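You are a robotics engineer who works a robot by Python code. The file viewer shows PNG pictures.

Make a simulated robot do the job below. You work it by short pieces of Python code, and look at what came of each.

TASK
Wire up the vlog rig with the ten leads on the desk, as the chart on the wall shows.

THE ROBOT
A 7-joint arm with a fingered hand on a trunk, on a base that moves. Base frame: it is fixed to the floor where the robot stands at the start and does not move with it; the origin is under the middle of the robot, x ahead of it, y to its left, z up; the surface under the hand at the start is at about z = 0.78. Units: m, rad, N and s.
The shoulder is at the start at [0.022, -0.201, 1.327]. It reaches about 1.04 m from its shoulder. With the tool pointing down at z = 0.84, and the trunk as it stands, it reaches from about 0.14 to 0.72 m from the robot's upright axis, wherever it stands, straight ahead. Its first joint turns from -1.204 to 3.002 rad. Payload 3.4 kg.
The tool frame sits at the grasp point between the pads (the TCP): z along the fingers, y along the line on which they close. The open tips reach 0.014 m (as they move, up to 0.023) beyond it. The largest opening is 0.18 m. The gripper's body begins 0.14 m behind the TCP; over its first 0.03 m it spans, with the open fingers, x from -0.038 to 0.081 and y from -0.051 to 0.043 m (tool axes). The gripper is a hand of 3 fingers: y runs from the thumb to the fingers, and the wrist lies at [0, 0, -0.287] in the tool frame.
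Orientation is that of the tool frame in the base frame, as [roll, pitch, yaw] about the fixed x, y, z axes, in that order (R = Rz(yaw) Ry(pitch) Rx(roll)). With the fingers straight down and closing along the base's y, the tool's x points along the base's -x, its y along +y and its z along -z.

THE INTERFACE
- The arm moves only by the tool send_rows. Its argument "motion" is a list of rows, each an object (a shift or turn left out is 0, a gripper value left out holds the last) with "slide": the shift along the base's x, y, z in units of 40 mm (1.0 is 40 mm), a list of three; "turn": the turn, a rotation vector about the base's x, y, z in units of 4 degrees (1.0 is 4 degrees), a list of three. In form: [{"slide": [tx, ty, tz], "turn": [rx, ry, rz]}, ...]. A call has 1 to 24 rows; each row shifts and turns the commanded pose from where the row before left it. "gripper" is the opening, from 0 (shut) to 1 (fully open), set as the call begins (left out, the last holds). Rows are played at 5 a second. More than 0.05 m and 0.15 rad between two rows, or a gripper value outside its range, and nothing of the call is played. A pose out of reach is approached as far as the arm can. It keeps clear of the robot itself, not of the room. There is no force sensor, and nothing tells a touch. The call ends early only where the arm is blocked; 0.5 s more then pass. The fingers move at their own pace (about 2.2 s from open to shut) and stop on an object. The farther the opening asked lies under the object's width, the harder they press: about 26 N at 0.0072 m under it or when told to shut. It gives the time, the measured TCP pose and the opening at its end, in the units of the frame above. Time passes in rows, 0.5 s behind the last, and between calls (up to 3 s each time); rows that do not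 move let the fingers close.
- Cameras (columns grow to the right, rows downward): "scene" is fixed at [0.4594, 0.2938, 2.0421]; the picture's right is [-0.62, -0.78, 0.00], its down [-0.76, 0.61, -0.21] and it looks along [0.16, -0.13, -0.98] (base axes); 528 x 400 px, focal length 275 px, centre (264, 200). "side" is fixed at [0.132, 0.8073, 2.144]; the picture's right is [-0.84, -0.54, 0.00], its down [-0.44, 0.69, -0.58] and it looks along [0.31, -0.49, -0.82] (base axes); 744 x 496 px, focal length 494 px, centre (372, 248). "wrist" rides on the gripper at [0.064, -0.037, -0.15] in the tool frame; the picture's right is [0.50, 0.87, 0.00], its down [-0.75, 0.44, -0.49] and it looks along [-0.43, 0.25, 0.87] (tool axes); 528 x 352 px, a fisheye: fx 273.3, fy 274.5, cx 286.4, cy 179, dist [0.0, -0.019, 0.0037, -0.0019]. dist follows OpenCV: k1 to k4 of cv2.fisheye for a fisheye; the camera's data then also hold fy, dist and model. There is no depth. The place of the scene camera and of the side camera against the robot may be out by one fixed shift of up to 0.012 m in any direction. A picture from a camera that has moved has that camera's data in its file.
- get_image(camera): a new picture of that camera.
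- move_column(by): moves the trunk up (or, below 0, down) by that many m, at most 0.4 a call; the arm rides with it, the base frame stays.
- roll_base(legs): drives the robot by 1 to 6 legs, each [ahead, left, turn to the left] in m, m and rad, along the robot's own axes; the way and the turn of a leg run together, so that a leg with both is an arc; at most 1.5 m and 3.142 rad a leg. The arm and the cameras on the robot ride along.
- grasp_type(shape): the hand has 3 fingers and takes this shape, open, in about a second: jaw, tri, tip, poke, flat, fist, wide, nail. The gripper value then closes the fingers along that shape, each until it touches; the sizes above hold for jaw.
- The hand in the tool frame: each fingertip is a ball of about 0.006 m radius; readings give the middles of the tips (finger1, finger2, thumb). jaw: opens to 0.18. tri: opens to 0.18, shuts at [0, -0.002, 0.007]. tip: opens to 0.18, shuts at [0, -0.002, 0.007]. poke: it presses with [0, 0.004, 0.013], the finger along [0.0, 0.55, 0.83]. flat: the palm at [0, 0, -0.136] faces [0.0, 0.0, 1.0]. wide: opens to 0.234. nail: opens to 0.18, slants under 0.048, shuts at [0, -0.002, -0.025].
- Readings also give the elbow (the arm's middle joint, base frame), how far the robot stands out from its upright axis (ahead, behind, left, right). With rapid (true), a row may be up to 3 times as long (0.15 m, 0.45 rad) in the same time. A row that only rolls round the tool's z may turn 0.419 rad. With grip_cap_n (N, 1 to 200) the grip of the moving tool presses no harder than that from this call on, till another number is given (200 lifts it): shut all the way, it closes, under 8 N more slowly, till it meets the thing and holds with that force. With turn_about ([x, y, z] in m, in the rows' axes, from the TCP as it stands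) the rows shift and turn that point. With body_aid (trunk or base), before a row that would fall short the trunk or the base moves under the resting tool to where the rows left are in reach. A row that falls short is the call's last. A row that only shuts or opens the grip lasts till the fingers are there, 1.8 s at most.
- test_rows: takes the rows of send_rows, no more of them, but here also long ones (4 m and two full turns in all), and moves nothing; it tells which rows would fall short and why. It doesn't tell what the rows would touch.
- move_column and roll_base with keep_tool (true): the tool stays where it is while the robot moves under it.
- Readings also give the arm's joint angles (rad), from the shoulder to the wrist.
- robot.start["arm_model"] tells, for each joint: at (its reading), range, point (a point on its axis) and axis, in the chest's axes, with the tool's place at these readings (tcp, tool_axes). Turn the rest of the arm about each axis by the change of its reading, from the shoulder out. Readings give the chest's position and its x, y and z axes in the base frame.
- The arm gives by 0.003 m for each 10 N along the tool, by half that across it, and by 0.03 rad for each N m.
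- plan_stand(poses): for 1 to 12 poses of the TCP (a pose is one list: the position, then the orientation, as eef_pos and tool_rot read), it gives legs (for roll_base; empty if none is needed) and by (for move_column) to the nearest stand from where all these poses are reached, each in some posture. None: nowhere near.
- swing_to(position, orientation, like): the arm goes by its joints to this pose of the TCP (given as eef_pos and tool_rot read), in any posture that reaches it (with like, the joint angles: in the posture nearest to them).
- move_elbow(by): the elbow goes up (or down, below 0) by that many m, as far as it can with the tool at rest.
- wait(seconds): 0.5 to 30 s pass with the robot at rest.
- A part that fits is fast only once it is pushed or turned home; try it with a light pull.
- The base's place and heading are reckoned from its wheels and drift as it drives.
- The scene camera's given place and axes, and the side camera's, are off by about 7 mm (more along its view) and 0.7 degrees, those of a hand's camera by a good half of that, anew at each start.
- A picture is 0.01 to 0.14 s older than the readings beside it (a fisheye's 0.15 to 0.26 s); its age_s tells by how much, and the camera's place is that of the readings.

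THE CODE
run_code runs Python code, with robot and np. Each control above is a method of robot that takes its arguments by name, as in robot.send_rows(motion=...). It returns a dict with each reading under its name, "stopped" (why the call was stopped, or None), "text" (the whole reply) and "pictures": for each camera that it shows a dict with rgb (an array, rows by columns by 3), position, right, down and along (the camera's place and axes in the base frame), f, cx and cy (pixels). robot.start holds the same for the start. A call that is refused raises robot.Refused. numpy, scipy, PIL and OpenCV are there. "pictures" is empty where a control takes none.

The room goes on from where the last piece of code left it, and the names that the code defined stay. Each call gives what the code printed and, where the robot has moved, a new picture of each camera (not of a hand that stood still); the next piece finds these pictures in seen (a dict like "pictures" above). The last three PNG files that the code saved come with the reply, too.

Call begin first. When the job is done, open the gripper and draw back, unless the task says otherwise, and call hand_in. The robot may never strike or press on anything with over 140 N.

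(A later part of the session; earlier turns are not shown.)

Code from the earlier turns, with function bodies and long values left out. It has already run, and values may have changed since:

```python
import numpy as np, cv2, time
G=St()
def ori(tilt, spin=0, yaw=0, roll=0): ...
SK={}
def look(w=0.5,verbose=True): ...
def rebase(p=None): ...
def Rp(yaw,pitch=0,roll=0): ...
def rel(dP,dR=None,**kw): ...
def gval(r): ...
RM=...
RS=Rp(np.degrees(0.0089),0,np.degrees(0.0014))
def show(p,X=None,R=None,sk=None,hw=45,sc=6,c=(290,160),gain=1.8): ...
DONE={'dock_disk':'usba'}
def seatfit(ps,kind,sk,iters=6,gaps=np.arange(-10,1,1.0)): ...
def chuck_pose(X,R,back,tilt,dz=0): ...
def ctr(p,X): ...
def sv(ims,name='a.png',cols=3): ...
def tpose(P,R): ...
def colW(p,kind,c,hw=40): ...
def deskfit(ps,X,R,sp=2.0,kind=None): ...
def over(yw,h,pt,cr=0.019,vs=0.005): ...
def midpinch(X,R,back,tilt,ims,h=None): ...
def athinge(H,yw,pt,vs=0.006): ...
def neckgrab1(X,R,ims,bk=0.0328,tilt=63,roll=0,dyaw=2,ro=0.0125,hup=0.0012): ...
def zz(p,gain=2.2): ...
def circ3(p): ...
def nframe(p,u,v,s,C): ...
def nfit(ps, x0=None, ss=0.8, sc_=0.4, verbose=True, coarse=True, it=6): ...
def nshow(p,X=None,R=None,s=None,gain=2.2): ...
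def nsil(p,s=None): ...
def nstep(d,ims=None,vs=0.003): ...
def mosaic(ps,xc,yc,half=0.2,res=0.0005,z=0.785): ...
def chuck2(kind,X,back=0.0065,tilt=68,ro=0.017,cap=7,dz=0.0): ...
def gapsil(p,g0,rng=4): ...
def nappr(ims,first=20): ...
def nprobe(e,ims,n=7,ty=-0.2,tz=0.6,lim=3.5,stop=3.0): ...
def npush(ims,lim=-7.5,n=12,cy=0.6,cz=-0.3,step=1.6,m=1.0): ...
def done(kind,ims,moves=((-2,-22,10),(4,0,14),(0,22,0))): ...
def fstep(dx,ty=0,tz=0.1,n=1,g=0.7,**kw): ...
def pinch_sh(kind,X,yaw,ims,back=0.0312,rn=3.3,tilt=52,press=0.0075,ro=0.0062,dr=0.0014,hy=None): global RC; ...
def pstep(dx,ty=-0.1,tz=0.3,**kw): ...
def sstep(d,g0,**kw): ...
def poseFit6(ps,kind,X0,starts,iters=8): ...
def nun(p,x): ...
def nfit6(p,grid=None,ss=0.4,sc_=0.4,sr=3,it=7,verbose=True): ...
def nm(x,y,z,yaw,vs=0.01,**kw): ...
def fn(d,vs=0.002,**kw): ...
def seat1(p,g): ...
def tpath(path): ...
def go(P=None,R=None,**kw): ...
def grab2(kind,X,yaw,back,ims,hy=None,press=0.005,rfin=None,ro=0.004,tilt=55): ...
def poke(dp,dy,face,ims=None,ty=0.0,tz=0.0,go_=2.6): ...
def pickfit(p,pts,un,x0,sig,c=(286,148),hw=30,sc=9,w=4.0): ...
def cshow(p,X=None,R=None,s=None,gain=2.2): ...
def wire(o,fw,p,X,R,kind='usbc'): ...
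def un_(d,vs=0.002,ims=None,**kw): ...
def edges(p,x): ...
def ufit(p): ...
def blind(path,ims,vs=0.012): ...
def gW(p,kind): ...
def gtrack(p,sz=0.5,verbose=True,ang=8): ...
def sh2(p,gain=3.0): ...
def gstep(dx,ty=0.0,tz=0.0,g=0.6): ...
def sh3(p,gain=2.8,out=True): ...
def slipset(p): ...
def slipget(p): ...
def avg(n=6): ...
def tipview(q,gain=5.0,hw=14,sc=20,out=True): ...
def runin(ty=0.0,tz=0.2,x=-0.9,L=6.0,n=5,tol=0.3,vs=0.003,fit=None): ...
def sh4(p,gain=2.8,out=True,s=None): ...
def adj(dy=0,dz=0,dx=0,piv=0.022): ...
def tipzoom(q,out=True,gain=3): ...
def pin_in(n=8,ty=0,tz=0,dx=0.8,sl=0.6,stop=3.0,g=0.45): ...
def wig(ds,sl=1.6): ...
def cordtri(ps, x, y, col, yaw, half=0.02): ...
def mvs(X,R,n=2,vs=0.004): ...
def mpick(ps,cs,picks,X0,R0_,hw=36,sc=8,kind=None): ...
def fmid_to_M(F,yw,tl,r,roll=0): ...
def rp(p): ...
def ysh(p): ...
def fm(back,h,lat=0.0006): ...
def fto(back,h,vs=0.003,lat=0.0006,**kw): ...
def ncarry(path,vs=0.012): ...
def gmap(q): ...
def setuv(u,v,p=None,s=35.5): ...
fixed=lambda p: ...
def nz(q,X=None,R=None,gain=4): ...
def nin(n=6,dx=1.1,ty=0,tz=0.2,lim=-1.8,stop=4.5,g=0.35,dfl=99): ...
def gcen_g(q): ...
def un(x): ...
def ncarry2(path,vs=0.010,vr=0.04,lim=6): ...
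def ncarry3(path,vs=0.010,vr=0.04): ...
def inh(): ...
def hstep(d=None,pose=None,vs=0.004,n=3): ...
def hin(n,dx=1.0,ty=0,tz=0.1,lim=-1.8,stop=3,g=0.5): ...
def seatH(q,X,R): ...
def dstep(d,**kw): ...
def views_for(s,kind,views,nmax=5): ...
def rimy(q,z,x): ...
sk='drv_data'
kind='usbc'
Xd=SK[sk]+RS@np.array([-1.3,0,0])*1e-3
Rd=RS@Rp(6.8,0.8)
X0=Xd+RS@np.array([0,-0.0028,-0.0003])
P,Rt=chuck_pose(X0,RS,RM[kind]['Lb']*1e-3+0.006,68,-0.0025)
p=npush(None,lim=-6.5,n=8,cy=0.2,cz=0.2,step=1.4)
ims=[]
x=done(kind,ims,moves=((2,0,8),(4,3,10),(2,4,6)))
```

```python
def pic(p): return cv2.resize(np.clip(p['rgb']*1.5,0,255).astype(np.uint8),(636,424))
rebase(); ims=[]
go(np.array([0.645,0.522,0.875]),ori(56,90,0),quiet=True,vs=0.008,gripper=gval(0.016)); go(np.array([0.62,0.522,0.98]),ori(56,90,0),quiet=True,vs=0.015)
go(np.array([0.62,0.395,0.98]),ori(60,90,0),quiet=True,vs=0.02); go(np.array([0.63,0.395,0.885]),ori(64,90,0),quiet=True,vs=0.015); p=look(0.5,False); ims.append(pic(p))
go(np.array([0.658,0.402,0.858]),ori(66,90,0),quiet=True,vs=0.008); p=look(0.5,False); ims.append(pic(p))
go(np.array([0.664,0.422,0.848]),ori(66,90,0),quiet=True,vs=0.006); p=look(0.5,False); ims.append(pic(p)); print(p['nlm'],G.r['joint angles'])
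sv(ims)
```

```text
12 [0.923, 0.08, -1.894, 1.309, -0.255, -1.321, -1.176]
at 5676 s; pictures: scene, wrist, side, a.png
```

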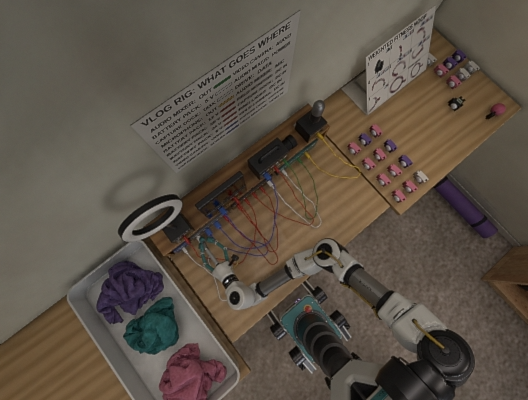

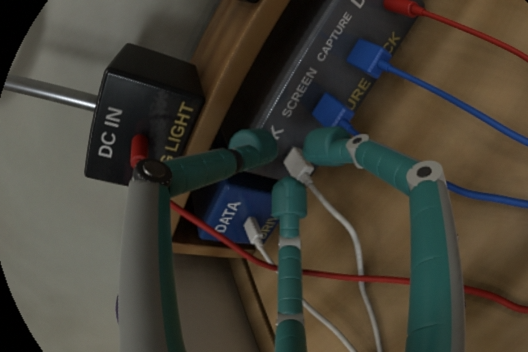

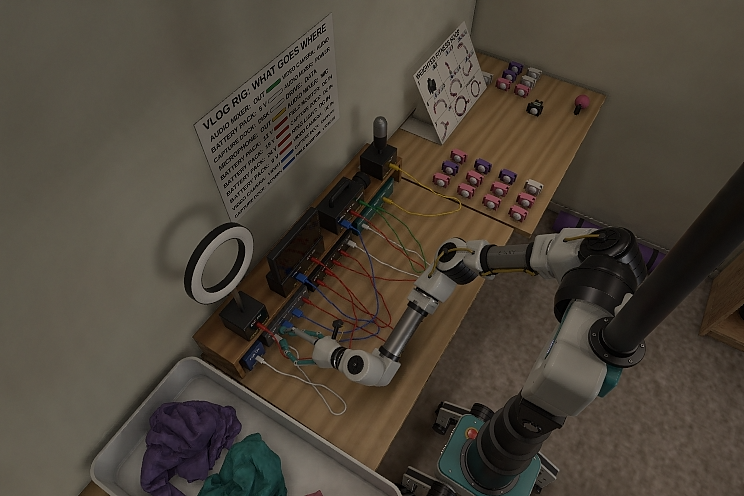

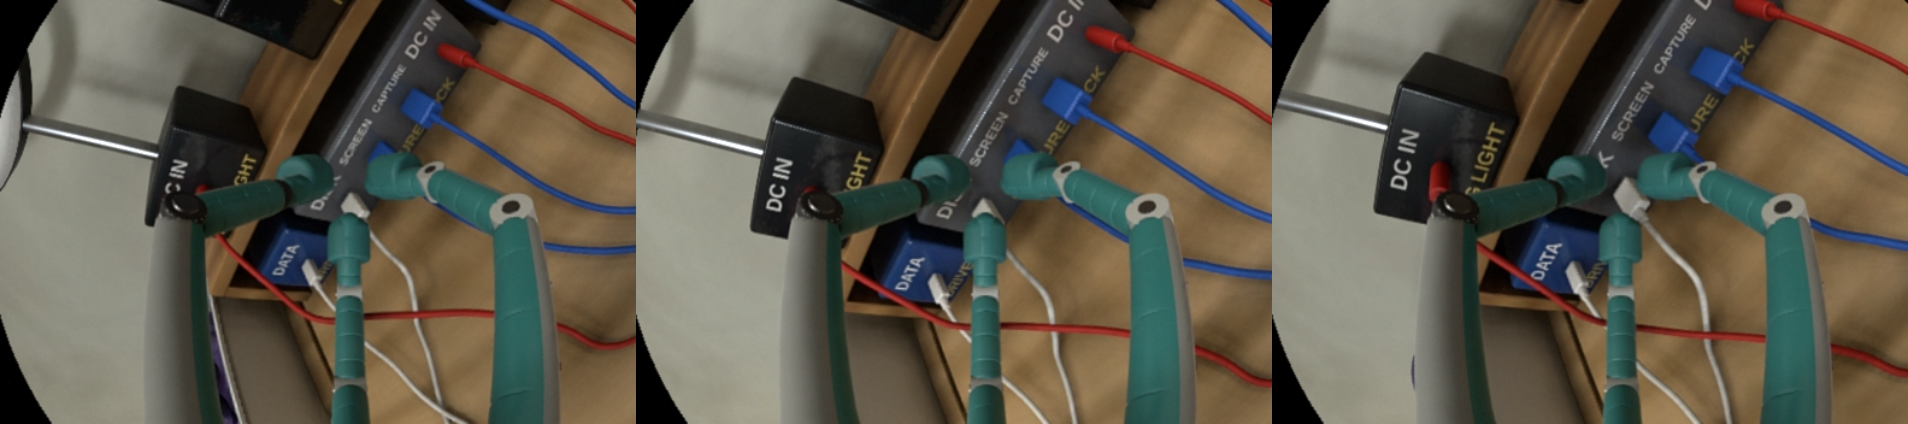

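```python
sk='dock_disk'; kind='usba'; G.kind=kind; V_=[p]
go(np.array([0.666,0.432,0.842]),ori(67,90,0),quiet=True,vs=0.005); p=look(0.5,False); V_.append(p)
x,(m_,Xd,Rd)=seatfit(V_,kind,sk,10,gaps=[-0.6,-2,-3.5]); ims=[nshow(V_[0],Xd,Rd,sk,gain=2)]
X0=Xd+(Rd-RS)@np.array([-0.032,0,0]); print(np.round((X0-SK[sk])@RS*1e3,1))
p=chuck2(kind,X0,back=0.0068,dz=-0.0025,tilt=68,ro=0.016,cap=6); ims.append(nshow(p,Xd,Rd,sk,gain=2))
p=npush(None,lim=-7,n=9,cy=0.3,cz=0.0,step=1.4); ims.append(nshow(p,None,None,sk,gain=2)); sv(ims)
```

```text
dock_disk body front (gap,y,z) [-2.36  0.16  0.77] ypr [-1.1  0.2  0.8] dl 0.13 cost 0.18
[-2.4  0.8  0.7]
chuck cen [-34.7   1.3  -1.3] w 0.0024 [[7.2, 3.4, 7.9], [-6.0, 2.8, 7.6], [0.5, -7.1, 7.1]]
[ 0.8 -0.6  0.6] cen [-34.3   0.6  -0.3] lag [-0.4 -0.   0.5] w 0.0022
[ 1.4 -0.2  0.2] cen [-34.3   1.4   0.3] lag [-1.4  1.   1.3] w 0.0022
[ 1.4 -0.6 -0.2] cen [-34.1   0.8  -0.5] lag [-2.6  1.   0.6] w 0.0022
[ 1.4 -0.3  0.3] cen [-32.7   0.   -0.5] lag [-2.6  0.5  0.4] w 0.0026
[1.4 0.2 0.3] cen [-33.1   0.4  -1.3] lag [-3.7  0.5  0.3] w 0.0025
[ 1.4 -0.   0.6] cen [-33.1   0.6  -1.7] lag [-4.9  0.8 -0.3] w 0.0025
[ 1.4 -0.2  0.6] cen [-32.7   0.5  -1. ] lag [-5.9  0.8 -0.2] w 0.0026
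[ 1.4 -0.1  0.6] cen [-32.7   0.6  -0.6] lag [-7.   1.  -0.2] w 0.0031
[ 1.4 -0.2  0.3] cen [-32.7   0.6  -0.5] lag [-8.4  1.2 -0.6] w 0.0031
[[7.1, 5.1, 7.7], [-6.0, 5.4, 6.7], [0.0, -4.1, 6.0]]
at 5695 s; pictures: scene, wrist, side, a.png
```

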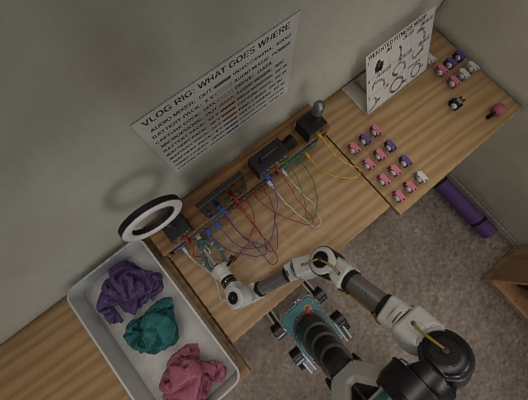

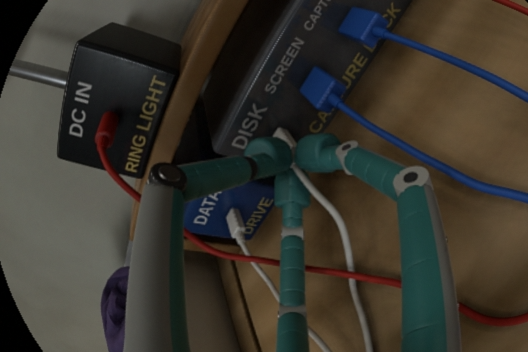

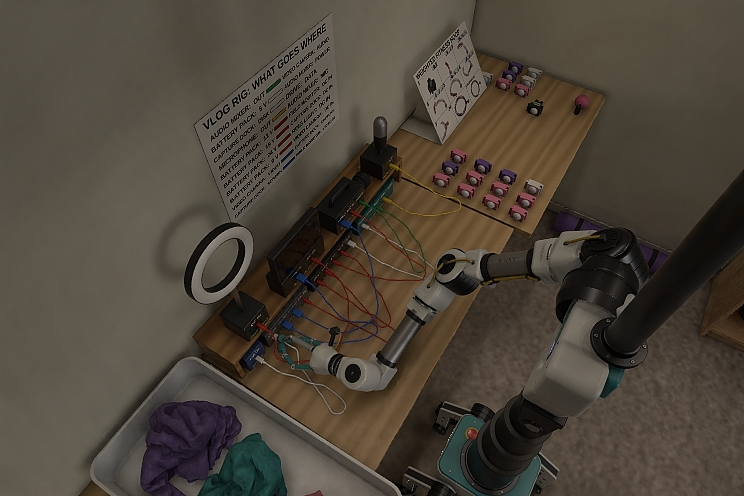

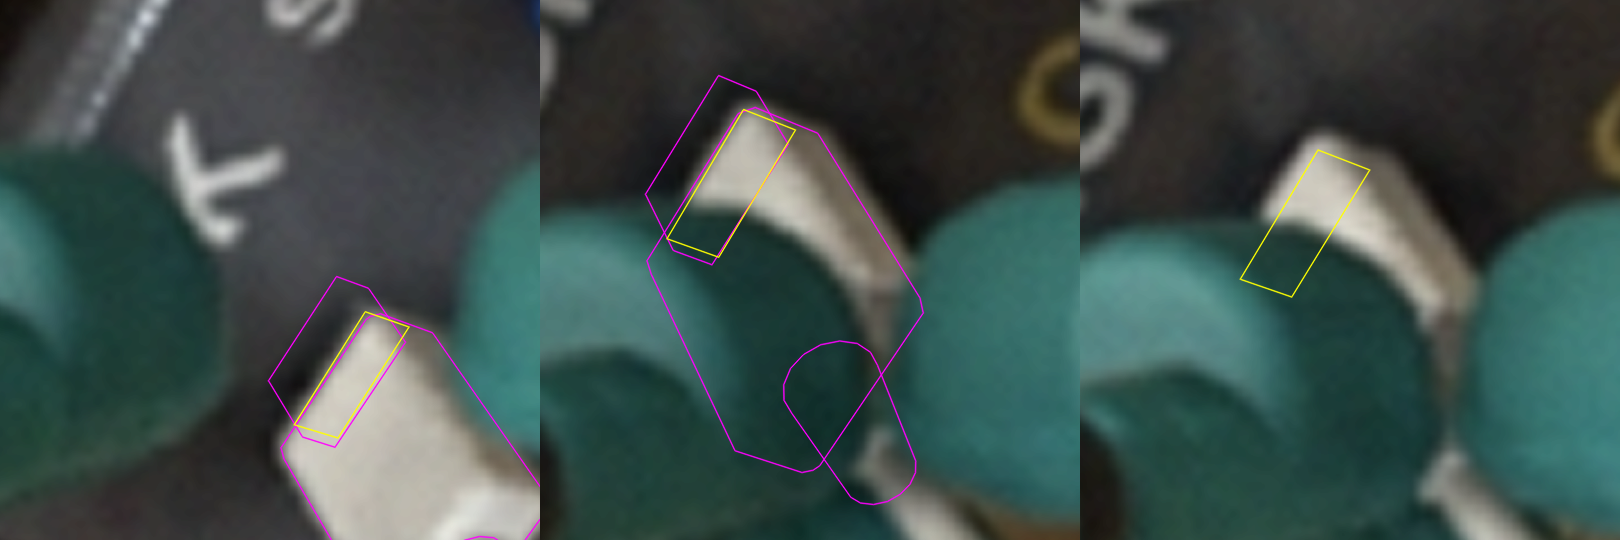

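```python
ims=[]; x=done(kind,ims,moves=((2,0,6),(2,-6,6),(0,-8,6))); print(x); sv(ims)
```

```text
[-8.4  1.1 -0.5] cen [-33.4   0.9   0.1] lag [-0.8  0.2  0.2] w 0.0026
dock_disk body front (gap,y,z) [-0.67  0.19  0.32] ypr [ 1.9 -3.4  2.8] dl 0.18 cost 0.16
[-0.6685  0.185   0.3247  1.8735 -3.3638  0.1809  2.7628]
at 5704 s; pictures: scene, wrist, side, a.png
```

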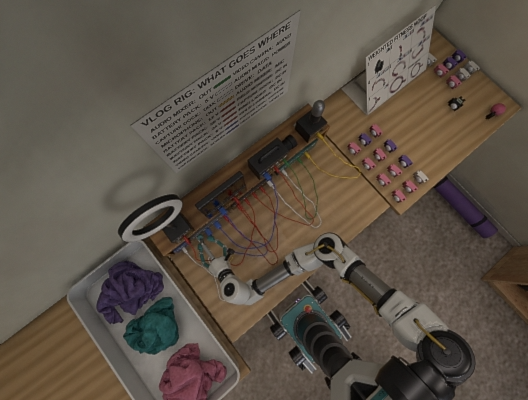

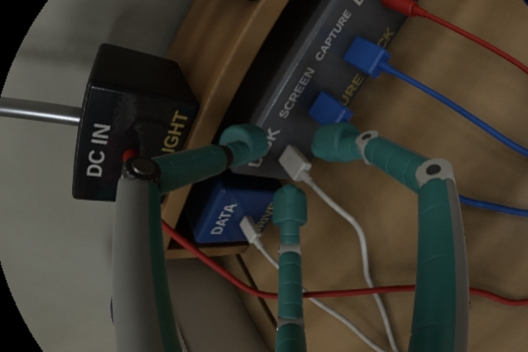

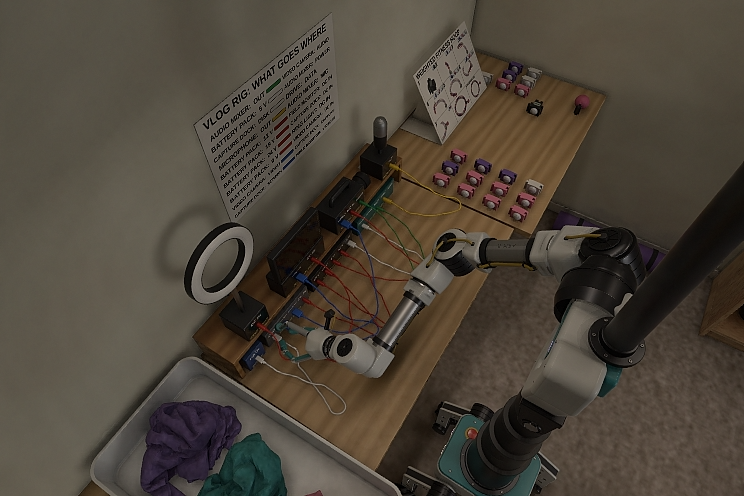

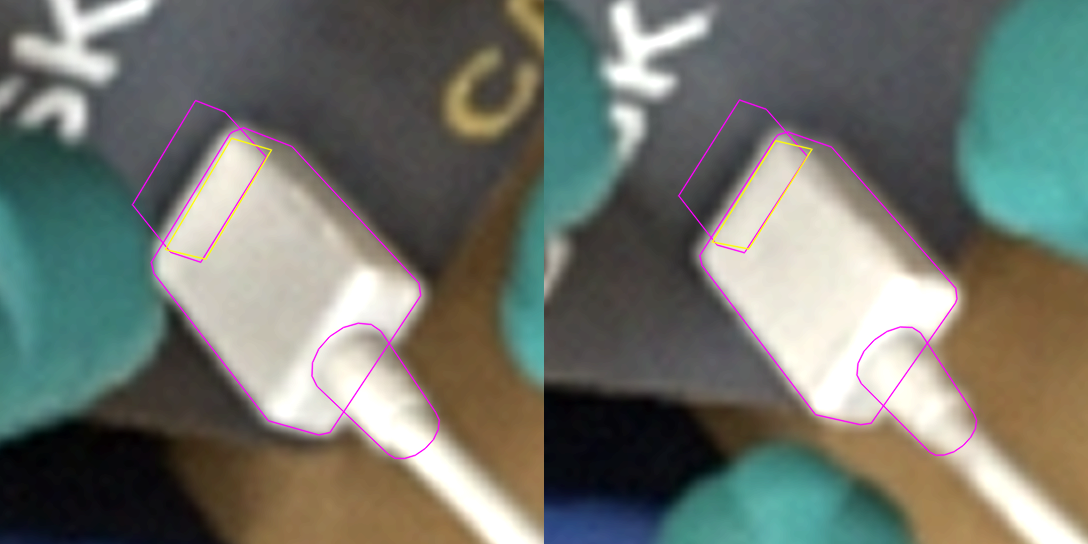

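```python
rebase(); V_=[]
for P,tl_ in (([0.662,0.405,0.858],54),([0.662,0.388,0.856],52),([0.66,0.378,0.865],46)):
    go(np.array(P),ori(tl_,90,0),quiet=True,vs=0.006,gripper=gval(0.022)); V_.append(avg(3)); print(G.p['nlm'])
ims=[]
for s,vv in (('dock_screen',V_[1:]),('dock_cap',V_),('dock_dc',V_[1:])):
    sk=s; x,(m_,X,R)=seatfit(vv,DONE[s],s,10,gaps=[-0.6,-2,-3.5]); q=vv[-1]; ims.append(show(q,X,R,s,c=ctr(q,X-RS[:,0]*0.012),hw=34,sc=8,gain=2.2))
sv(ims)
```

```text
14
14
15
dock_screen body front (gap,y,z) [-0.84  0.35 -0.07] ypr [0.5 1.4 1.2] dl 0.22 cost 0.1
dock_cap body front (gap,y,z) [-0.81 -0.29  0.06] ypr [ 1.5  0.3 -1. ] dl 0.23 cost 0.11
dock_dc body front (gap,y,z) [-0.64 -0.53 -0.27] ypr [ 0.4 -0.3 -0. ] dl 0.12 cost 0.1
at 5709 s; pictures: scene, wrist, side, a.png
```

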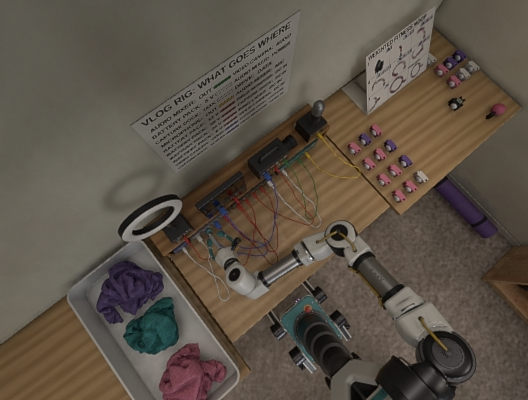

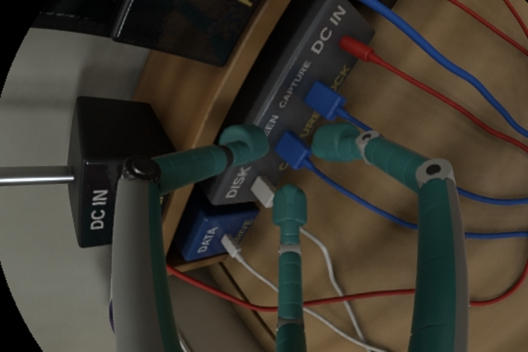

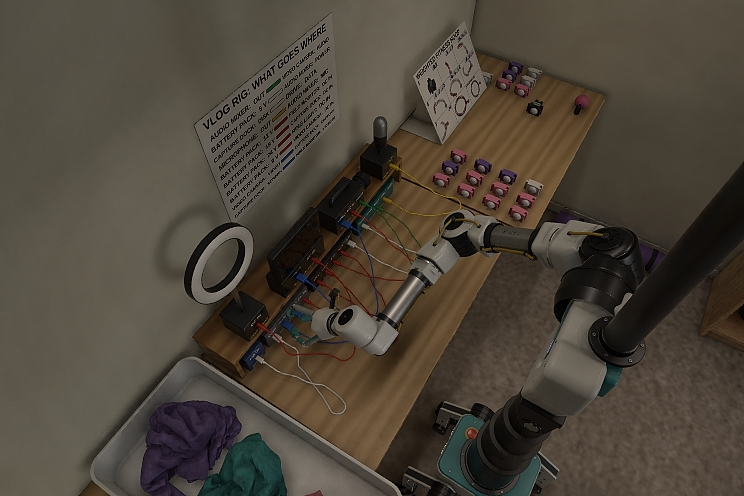

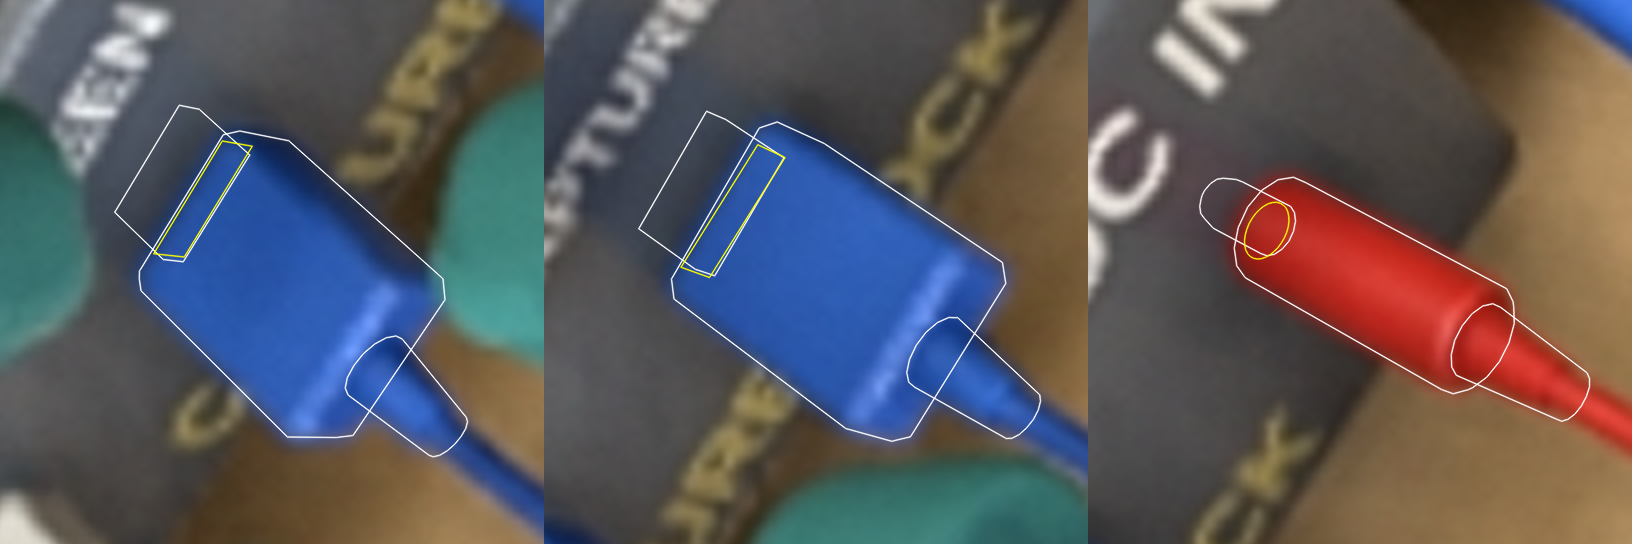

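```python
go(np.array([0.64,0.385,0.90]),ori(46,90,0),quiet=True,vs=0.01); go(np.array([0.625,0.385,0.985]),ori(45,90,0),quiet=True,vs=0.015)
go(np.array([0.635,0.145,0.985]),ori(45,90,0),quiet=True,vs=0.025,gripper=gval(0.018)); VB=[]
go(np.array([0.655,0.145,0.92]),ori(45,90,0),quiet=True,vs=0.012); VB.append(avg(3))
for P,tl_ in (([0.665,0.148,0.885],45),([0.665,0.137,0.875],42)):
    go(np.array(P),ori(tl_,90,0),quiet=True,vs=0.006); VB.append(avg(3)); print(G.p['nlm'])
sv([pic(q) for q in VB])
```

```text
15
17
at 5721 s; pictures: scene, wrist, side, a.png
```

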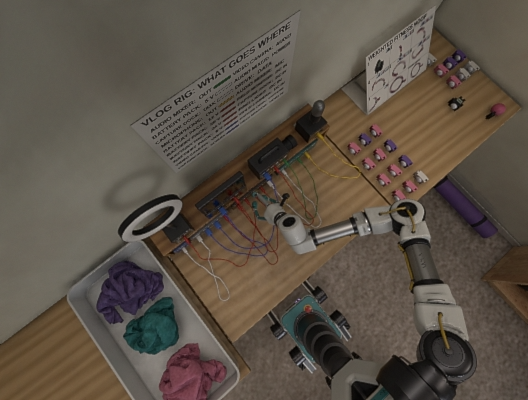

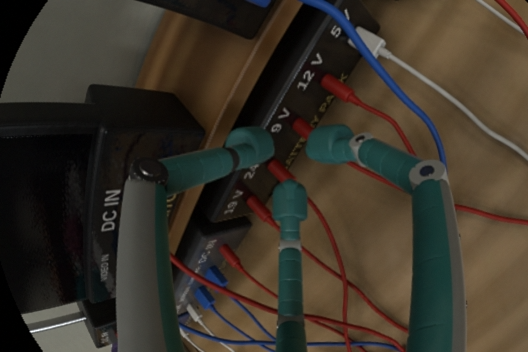

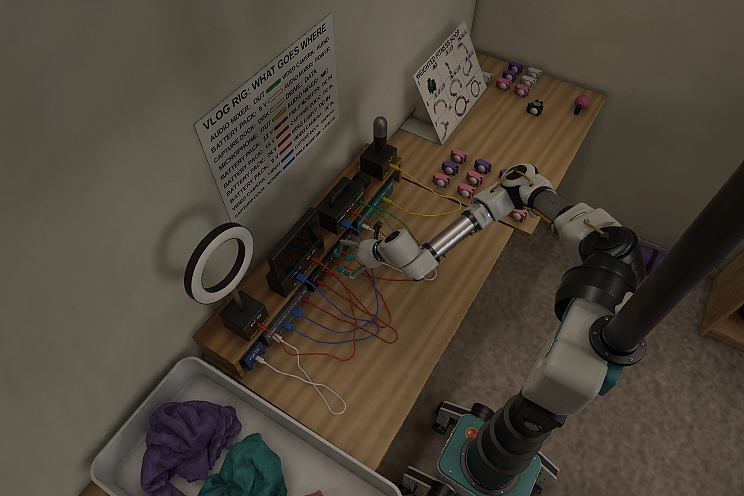

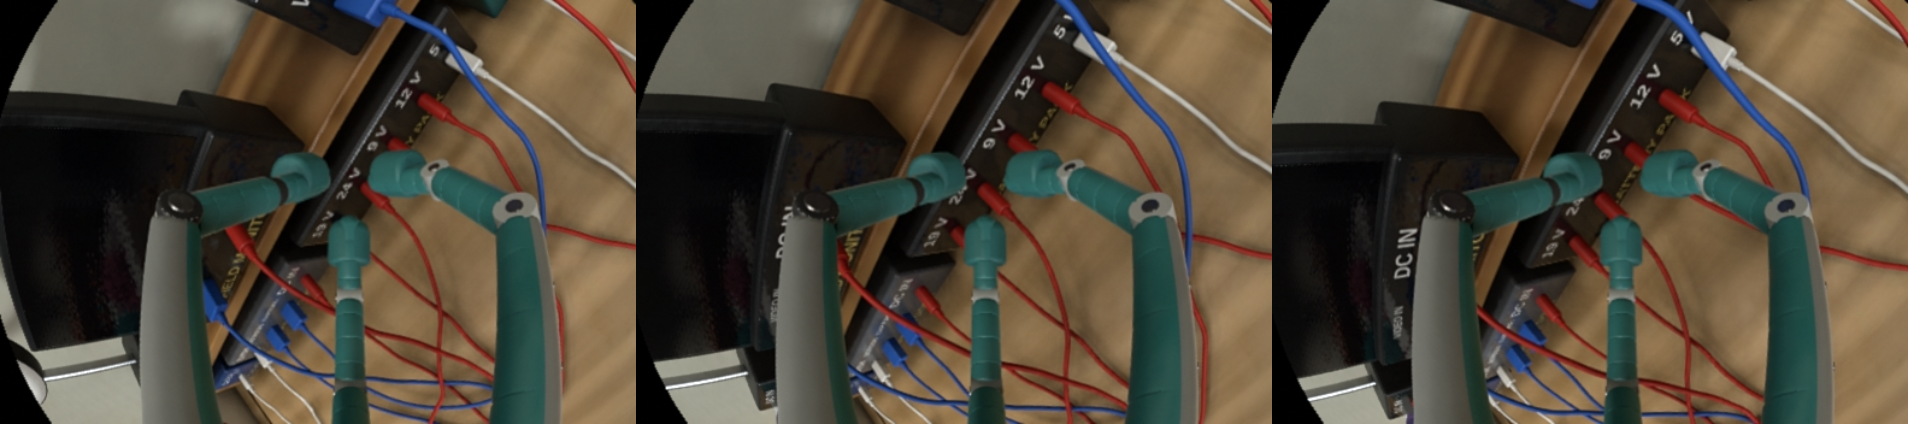

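```python
go(np.array([0.662,0.135,0.872]),ori(48,90,0),quiet=True,vs=0.006,gripper=gval(0.032)); VB.append(avg(3))
go(np.array([0.655,0.130,0.862]),ori(52,90,0),quiet=True,vs=0.006); VB.append(avg(3))
ims=[]
for s,ii in (('b5',[2,3,4]),('b12',[0,1,2,3,4]),('b9',[3,4]),('b24',[0,1,3,4]),('b19',[2,3,4])):
    vv=[VB[i] for i in ii]; sk=s; x,(m_,X,R)=seatfit(vv,DONE[s],s,10,gaps=[-0.6,-2,-3.5])
    q=vv[-1]; ims.append(show(q,X,R,s,c=ctr(q,X-RS[:,0]*0.012),hw=26,sc=12,gain=2.2))
ims.append(cv2.resize(pic(VB[-1]),(624,624)))
sv(ims)
```

```text
b5 body front (gap,y,z) [-0.   -0.23 -0.75] ypr [-0.5 -2.5  0.4] dl 0.2 cost 0.46
b12 body front (gap,y,z) [-0.52  0.03 -0.43] ypr [ 0.1  2.2 -0. ] dl 0.03 cost 0.14
b9 body front (gap,y,z) [-0.44  0.42 -0.29] ypr [ 1.5 -2.7 -0. ] dl 0.2 cost 0.16
b24 body front (gap,y,z) [-0.89  0.42  0.15] ypr [ 0.5 -1.   0. ] dl 0.06 cost 0.12
b19 body front (gap,y,z) [-0.74  0.46  0.33] ypr [ 2.  -0.5 -0. ] dl 0.0 cost 0.13
at 5724 s; pictures: scene, wrist, side, a.png
```

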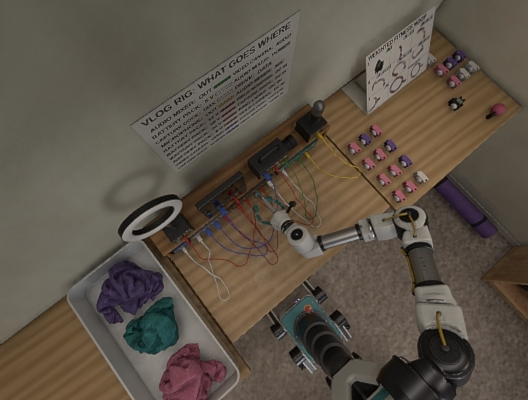

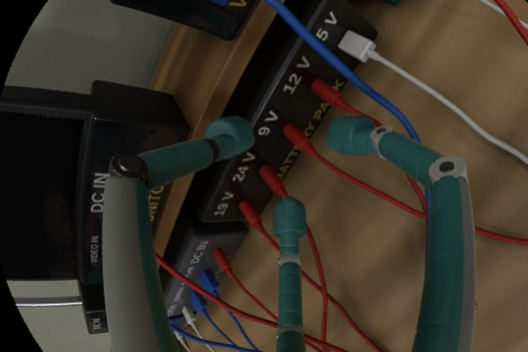

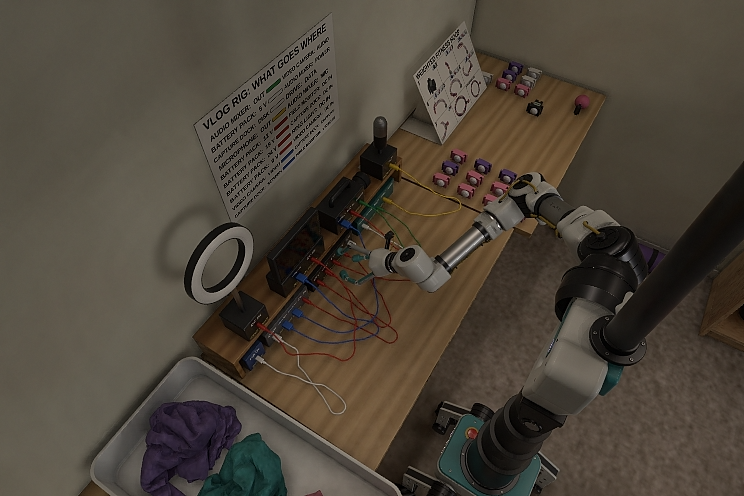

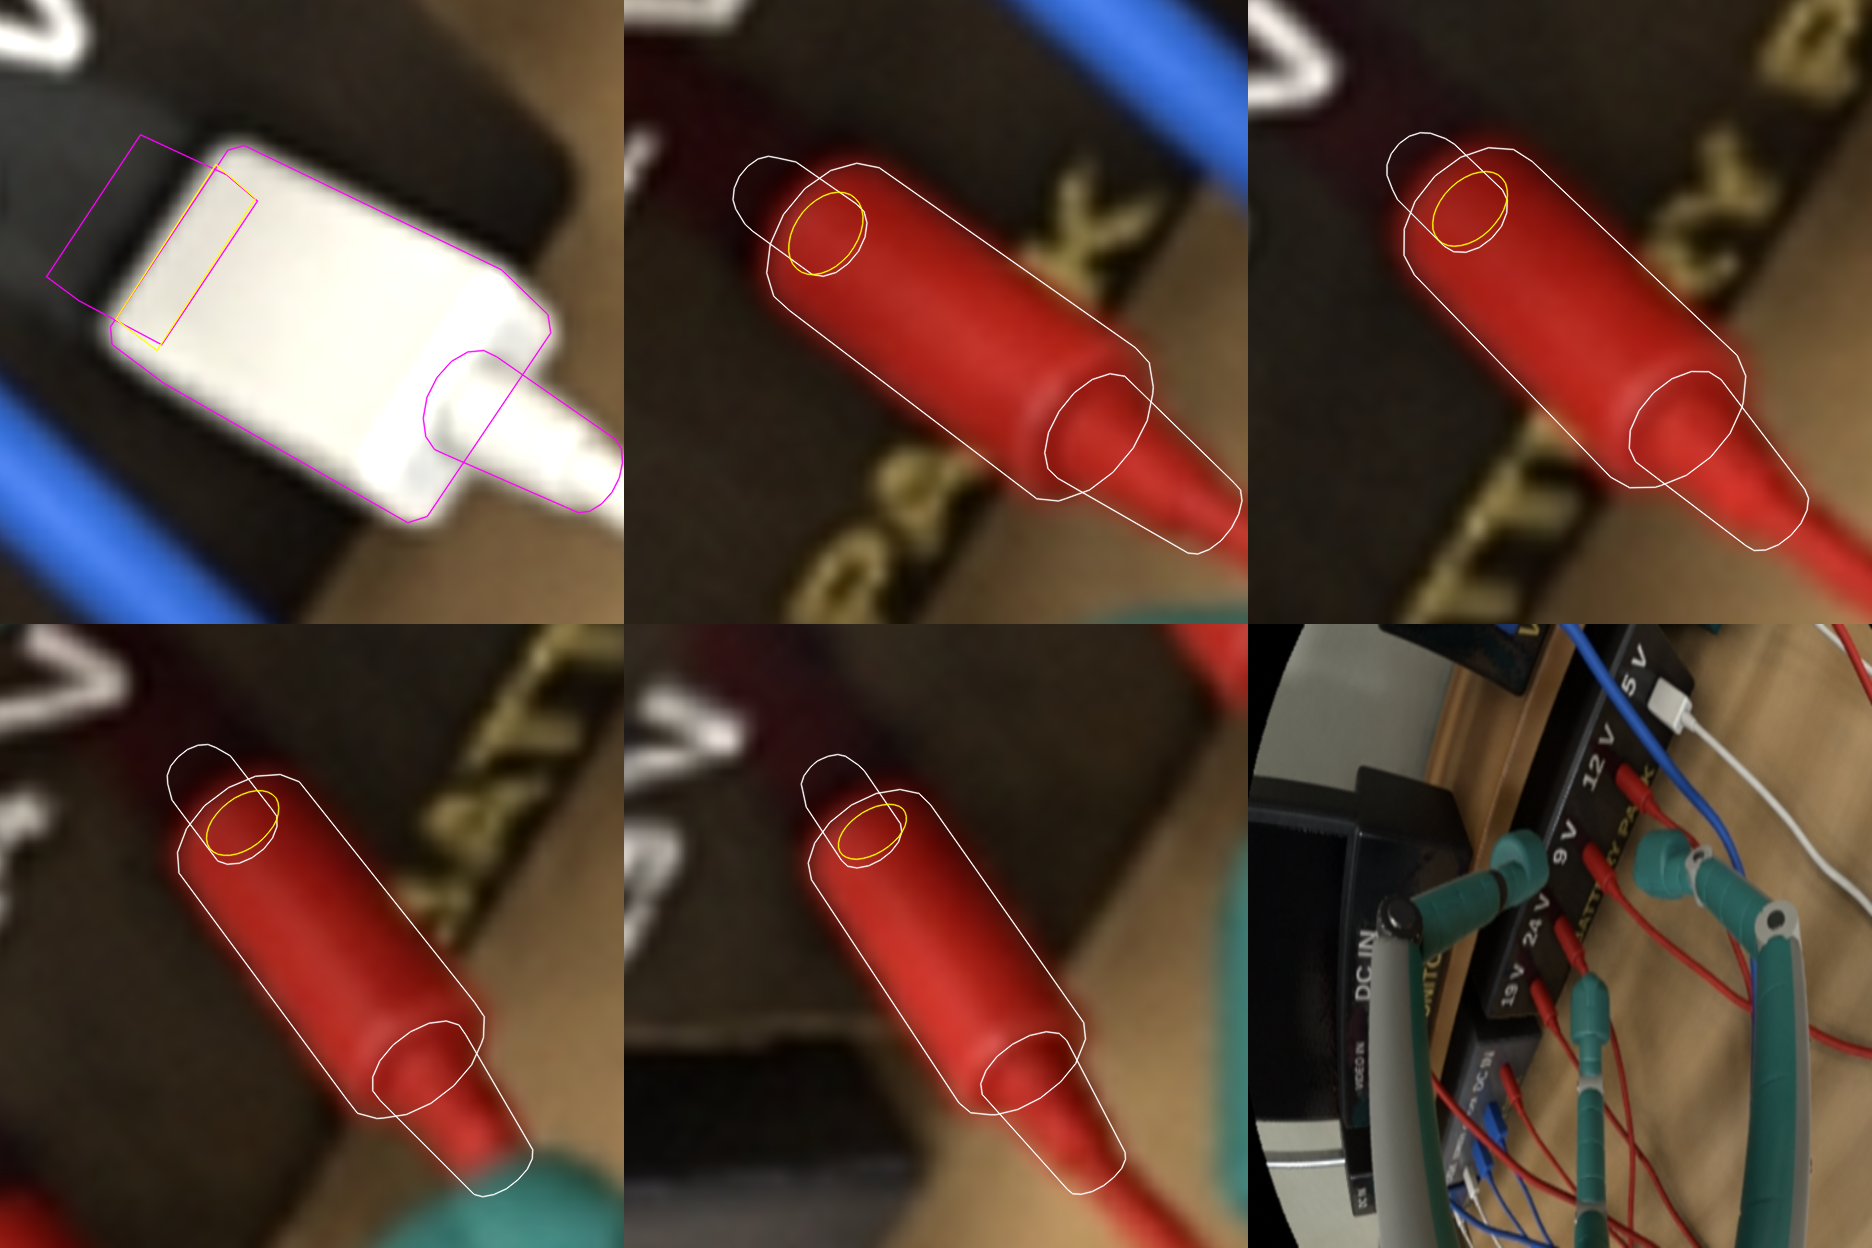

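```python
go(np.array([0.662,0.146,0.872]),ori(46,90,0),quiet=True,vs=0.006,gripper=gval(0.018)); go(np.array([0.658,0.148,0.92]),ori(45,90,0),quiet=True,vs=0.008); p=look(0.5,False); ims=[pic(p)]
go(np.array([0.635,0.145,0.99]),ori(45,90,0),quiet=True,vs=0.015)
go(np.array([0.635,-0.135,0.99]),ori(45,90,0),quiet=True,vs=0.025); VM=[]
go(np.array([0.655,-0.135,0.92]),ori(45,90,0),quiet=True,vs=0.012,gripper=gval(0.028)); 
for P,tl_ in (([0.665,-0.14,0.875],45),([0.662,-0.125,0.865],48),([0.662,-0.115,0.862],48),([0.662,-0.15,0.865],46)):
    go(np.array(P),ori(tl_,90,0),quiet=True,vs=0.006); VM.append(avg(3)); print(G.p['nlm'],G.r['joint angles'])
sv(ims+[pic(q) for q in VM])
```

```text
14 [0.951, 1.218, -1.585, 1.709, 0.288, -0.508, -1.824]
20 [0.855, 1.201, -1.525, 1.7, 0.112, -0.504, -1.689]
20 [0.852, 1.189, -1.522, 1.71, 0.103, -0.527, -1.682]
21 [0.897, 1.223, -1.559, 1.674, 0.208, -0.463, -1.766]
at 5743 s; pictures: scene, wrist, side, a.png
```

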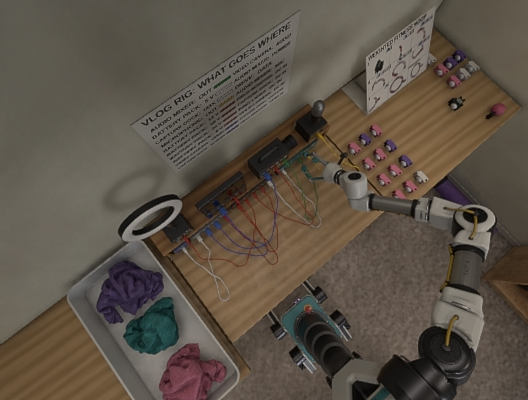

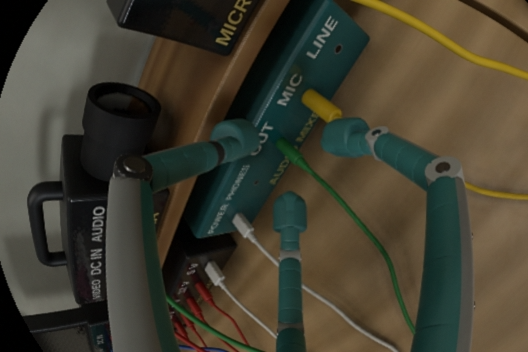

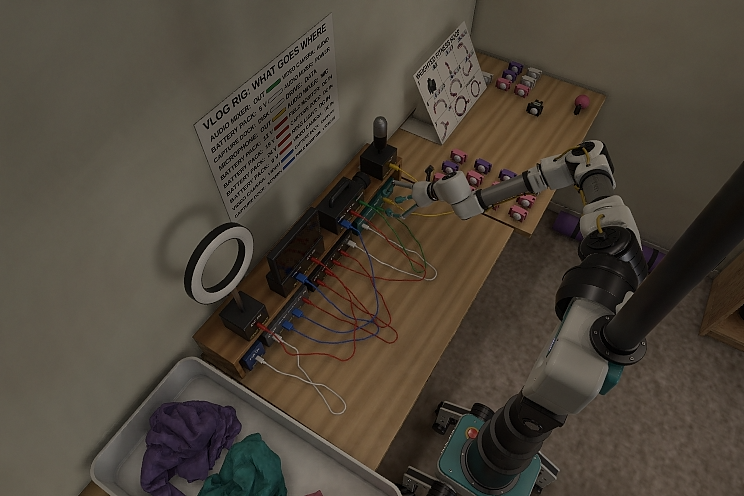

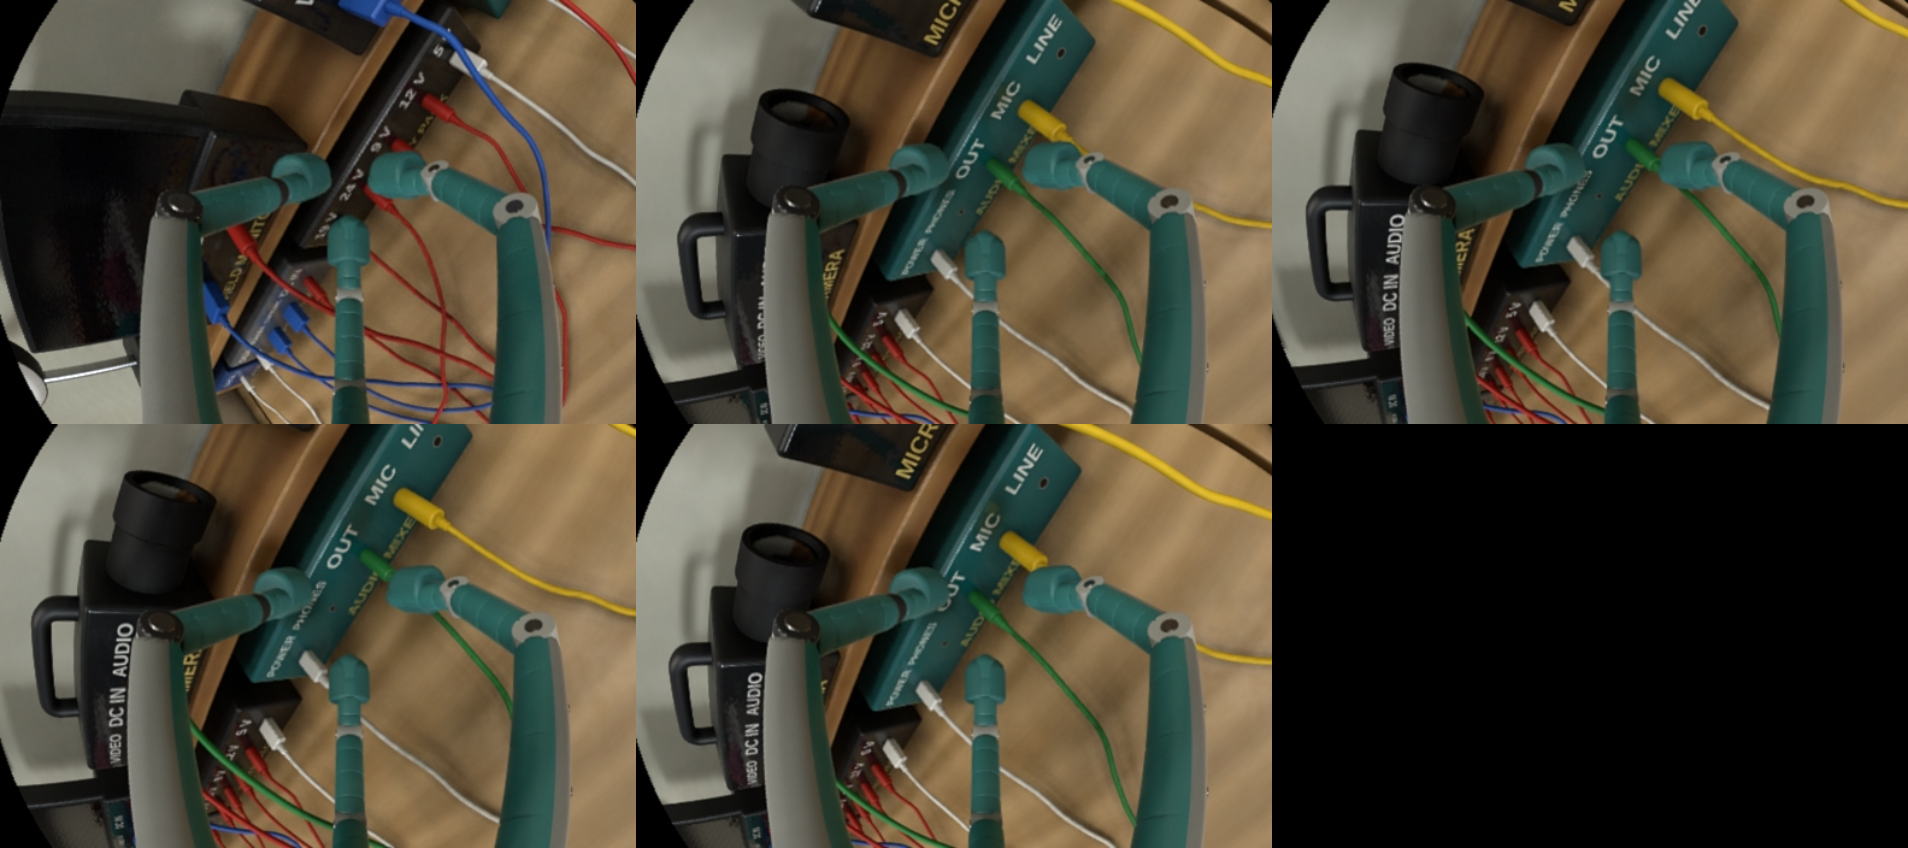

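```python
ims=[]
for s,ii in (('mix_mic',[0,1,2]),('mix_out',[0,1,3]),('mix_pow',[0,1,2,3]),('b5',[0,1,2,3])):
    vv=[VM[i] for i in ii]; sk=s; x,(m_,X,R)=seatfit(vv,DONE[s],s,10,gaps=[-0.6,-2,-3.5])
    q=vv[-1] if s!='mix_pow' else VM[2]; ims.append(show(q,SK[s]-RS[:,0]*0.0007,RS,s,c=ctr(q,X-RS[:,0]*0.012),hw=26,sc=9,gain=1.9))
for s,i in (('mix_mic',2),('mix_out',3),('mix_pow',2),('b5',2)):
    q=VM[i]; G.kind=DONE[s]; ims.append(show(q,None,None,None,c=ctr(q,SK[s]-RS[:,0]*0.012),hw=26,sc=9,gain=1.9))
sv(ims,cols=4)
```

```text
mix_mic body front (gap,y,z) [-0.77  0.02  0.06] ypr [ 0.2 -1.9 -0. ] dl 0.09 cost 0.19
mix_out body front (gap,y,z) [0.41 0.31 0.03] ypr [ 0.2 -0.1  0. ] dl 0.2 cost 0.11
mix_pow body front (gap,y,z) [-0.82  0.45  0.14] ypr [ 2.7 -0.7  1.4] dl 0.08 cost 0.14
b5 body front (gap,y,z) [-0.2   0.47  0.15] ypr [ 2.6 -0.1  3.6] dl 0.06 cost 0.21
at 5743 s; pictures: a.png
```

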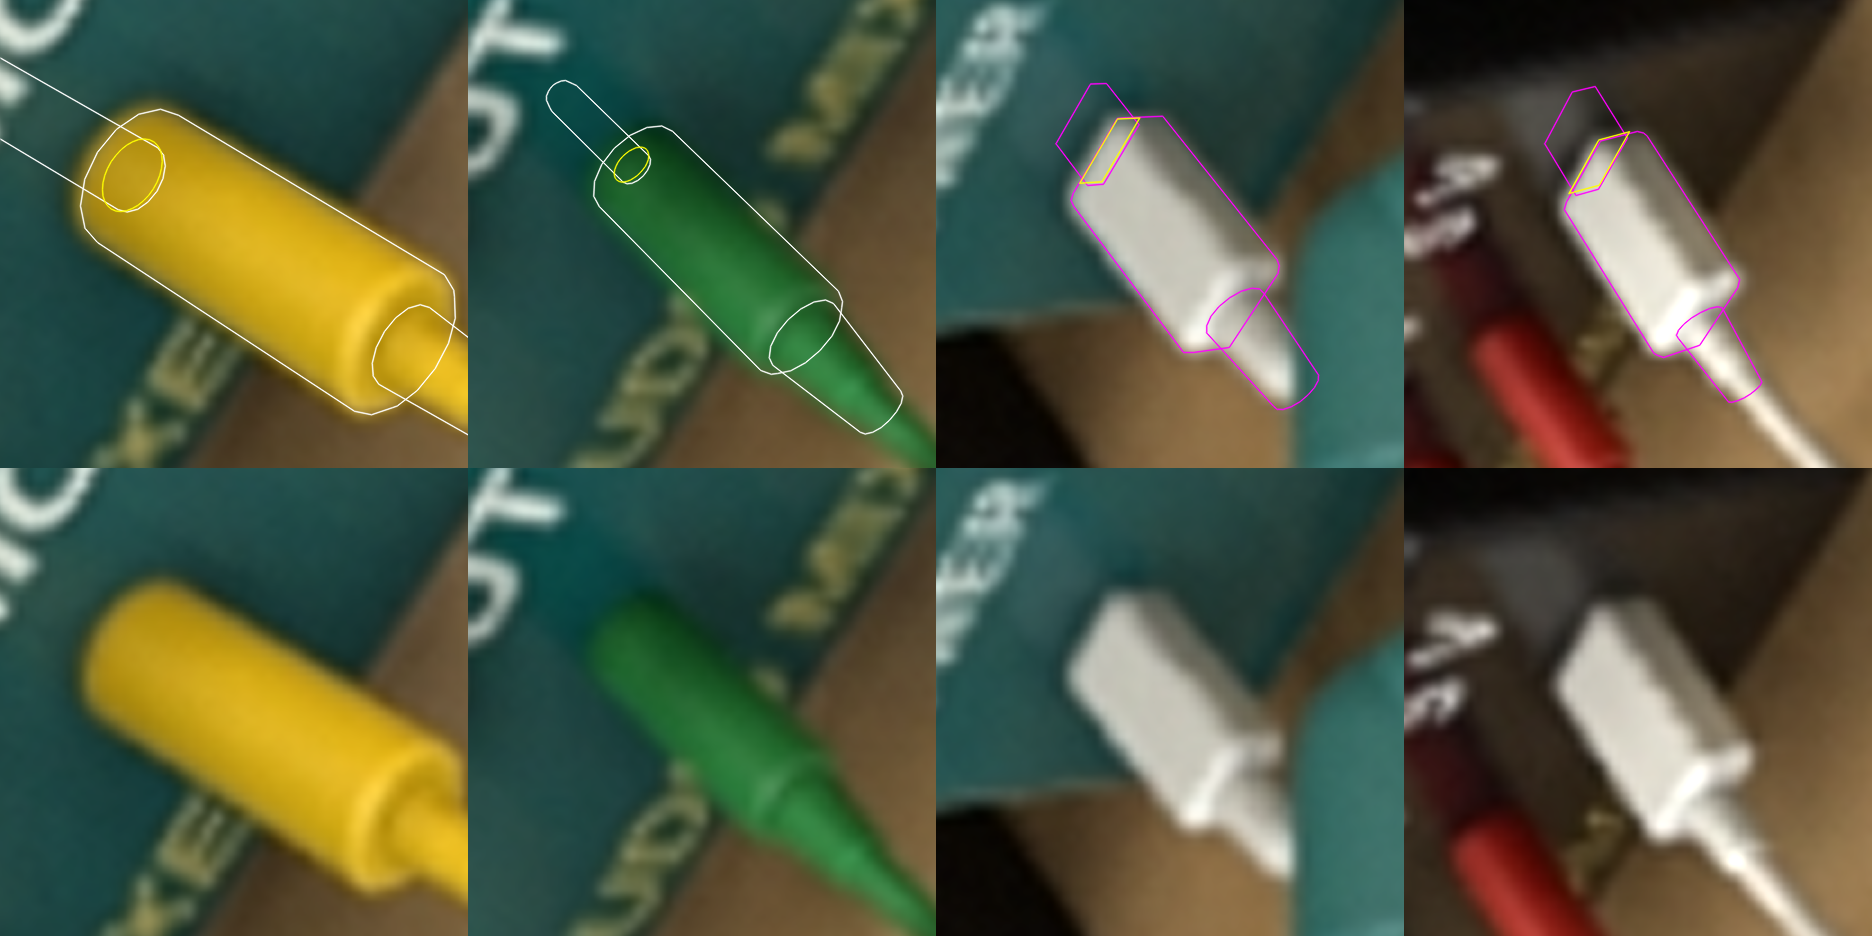

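```python
go(np.array([0.655,-0.14,0.92]),ori(45,90,0),quiet=True,vs=0.01); go(np.array([0.625,-0.14,0.985]),ori(45,90,0),quiet=True,vs=0.015,gripper=gval(0.06))
S2=[]
for y in (-0.24,-0.20,-0.09,-0.03,0.03,0.09,0.15,0.21,0.27,0.33,0.39,0.45,0.50):
    go(np.array([0.622,y,0.985]),ori(45,90,0),quiet=True,vs=0.025); S2.append(avg(3))
for s,kind in sorted(DONE.items(),key=lambda a:SK[a[0]][1]):
    if SK[s][2]<0.9 and s not in ('dock_disk','drv_data','dock_screen','dock_cap'): continue
    V_=views_for(s,kind,S2); sk=s
    if V_: print(len(V_),end=' '); seatfit(V_,kind,s,8,gaps=[-0.6,-2,-3.5,-5])
go(np.array([0.58,0.25,1.0]),ori(45,90,0),quiet=True,vs=0.025,gripper=1.0); pA_=avg(3); print(G.r['joint angles'])
go(np.array([0.56,0.10,1.0]),ori(45,90,0),quiet=True,vs=0.025); pB_=avg(3); print(G.r['joint angles'])
sv([cv2.resize(np.clip(q['rgb']*1.5,0,255).astype(np.uint8),(960,640),interpolation=cv2.INTER_CUBIC) for q in (pA_,pB_,S2[7],S2[9])],cols=2)
```

```text
2 mic_out body front (gap,y,z) [-0.27  0.16 -0.08] ypr [ 0.6  0.  -0. ] dl 0.2 cost 0.39
3 cam_aud body front (gap,y,z) [-0.51  0.36 -0.15] ypr [ 0.6 -1.6 -0. ] dl 0.11 cost 0.25
5 cam_dc body front (gap,y,z) [-0.52  0.28  0.18] ypr [ 0.5 -1.5 -0. ] dl 0.12 cost 0.23
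5 cam_vid body front (gap,y,z) [-0.4   0.37  0.3 ] ypr [ 0.5 -0.2 -0.3] dl 0.17 cost 0.19
5 mon_dc body front (gap,y,z) [-0.63  0.23  0.22] ypr [0.8 0.  0. ] dl 0.14 cost 0.19
3 mon_vid body front (gap,y,z) [-0.27  0.39  0.23] ypr [0.8 0.2 0.1] dl 0.13 cost 0.18
5 dock_cap body front (gap,y,z) [-0.13  0.16  0.84] ypr [0.7 4.9 2.7] dl 0.13 cost 0.48
5 dock_screen body front (gap,y,z) [-0.65  0.7   0.9 ] ypr [0.9 4.8 3.6] dl 0.03 cost 0.48
5 dock_disk body front (gap,y,z) [-0.28  0.93  0.35] ypr [ 3.  -1.8  4.1] dl -0.05 cost 0.44
2 ring_dc body front (gap,y,z) [-0.77 -0.07  0.05] ypr [ 1.1  1.3 -0. ] dl 0.1 cost 0.27
5 drv_data body front (gap,y,z) [-0.43  0.59  0.47] ypr [1.4 1.6 3.6] dl -0.1 cost 0.32
[1.108, 0.628, -1.607, 2.232, 0.293, -1.593, -1.536]
[1.065, 1.061, -1.595, 2.381, 0.26, -1.326, -1.628]
at 5775 s; pictures: scene, wrist, side, a.png
```

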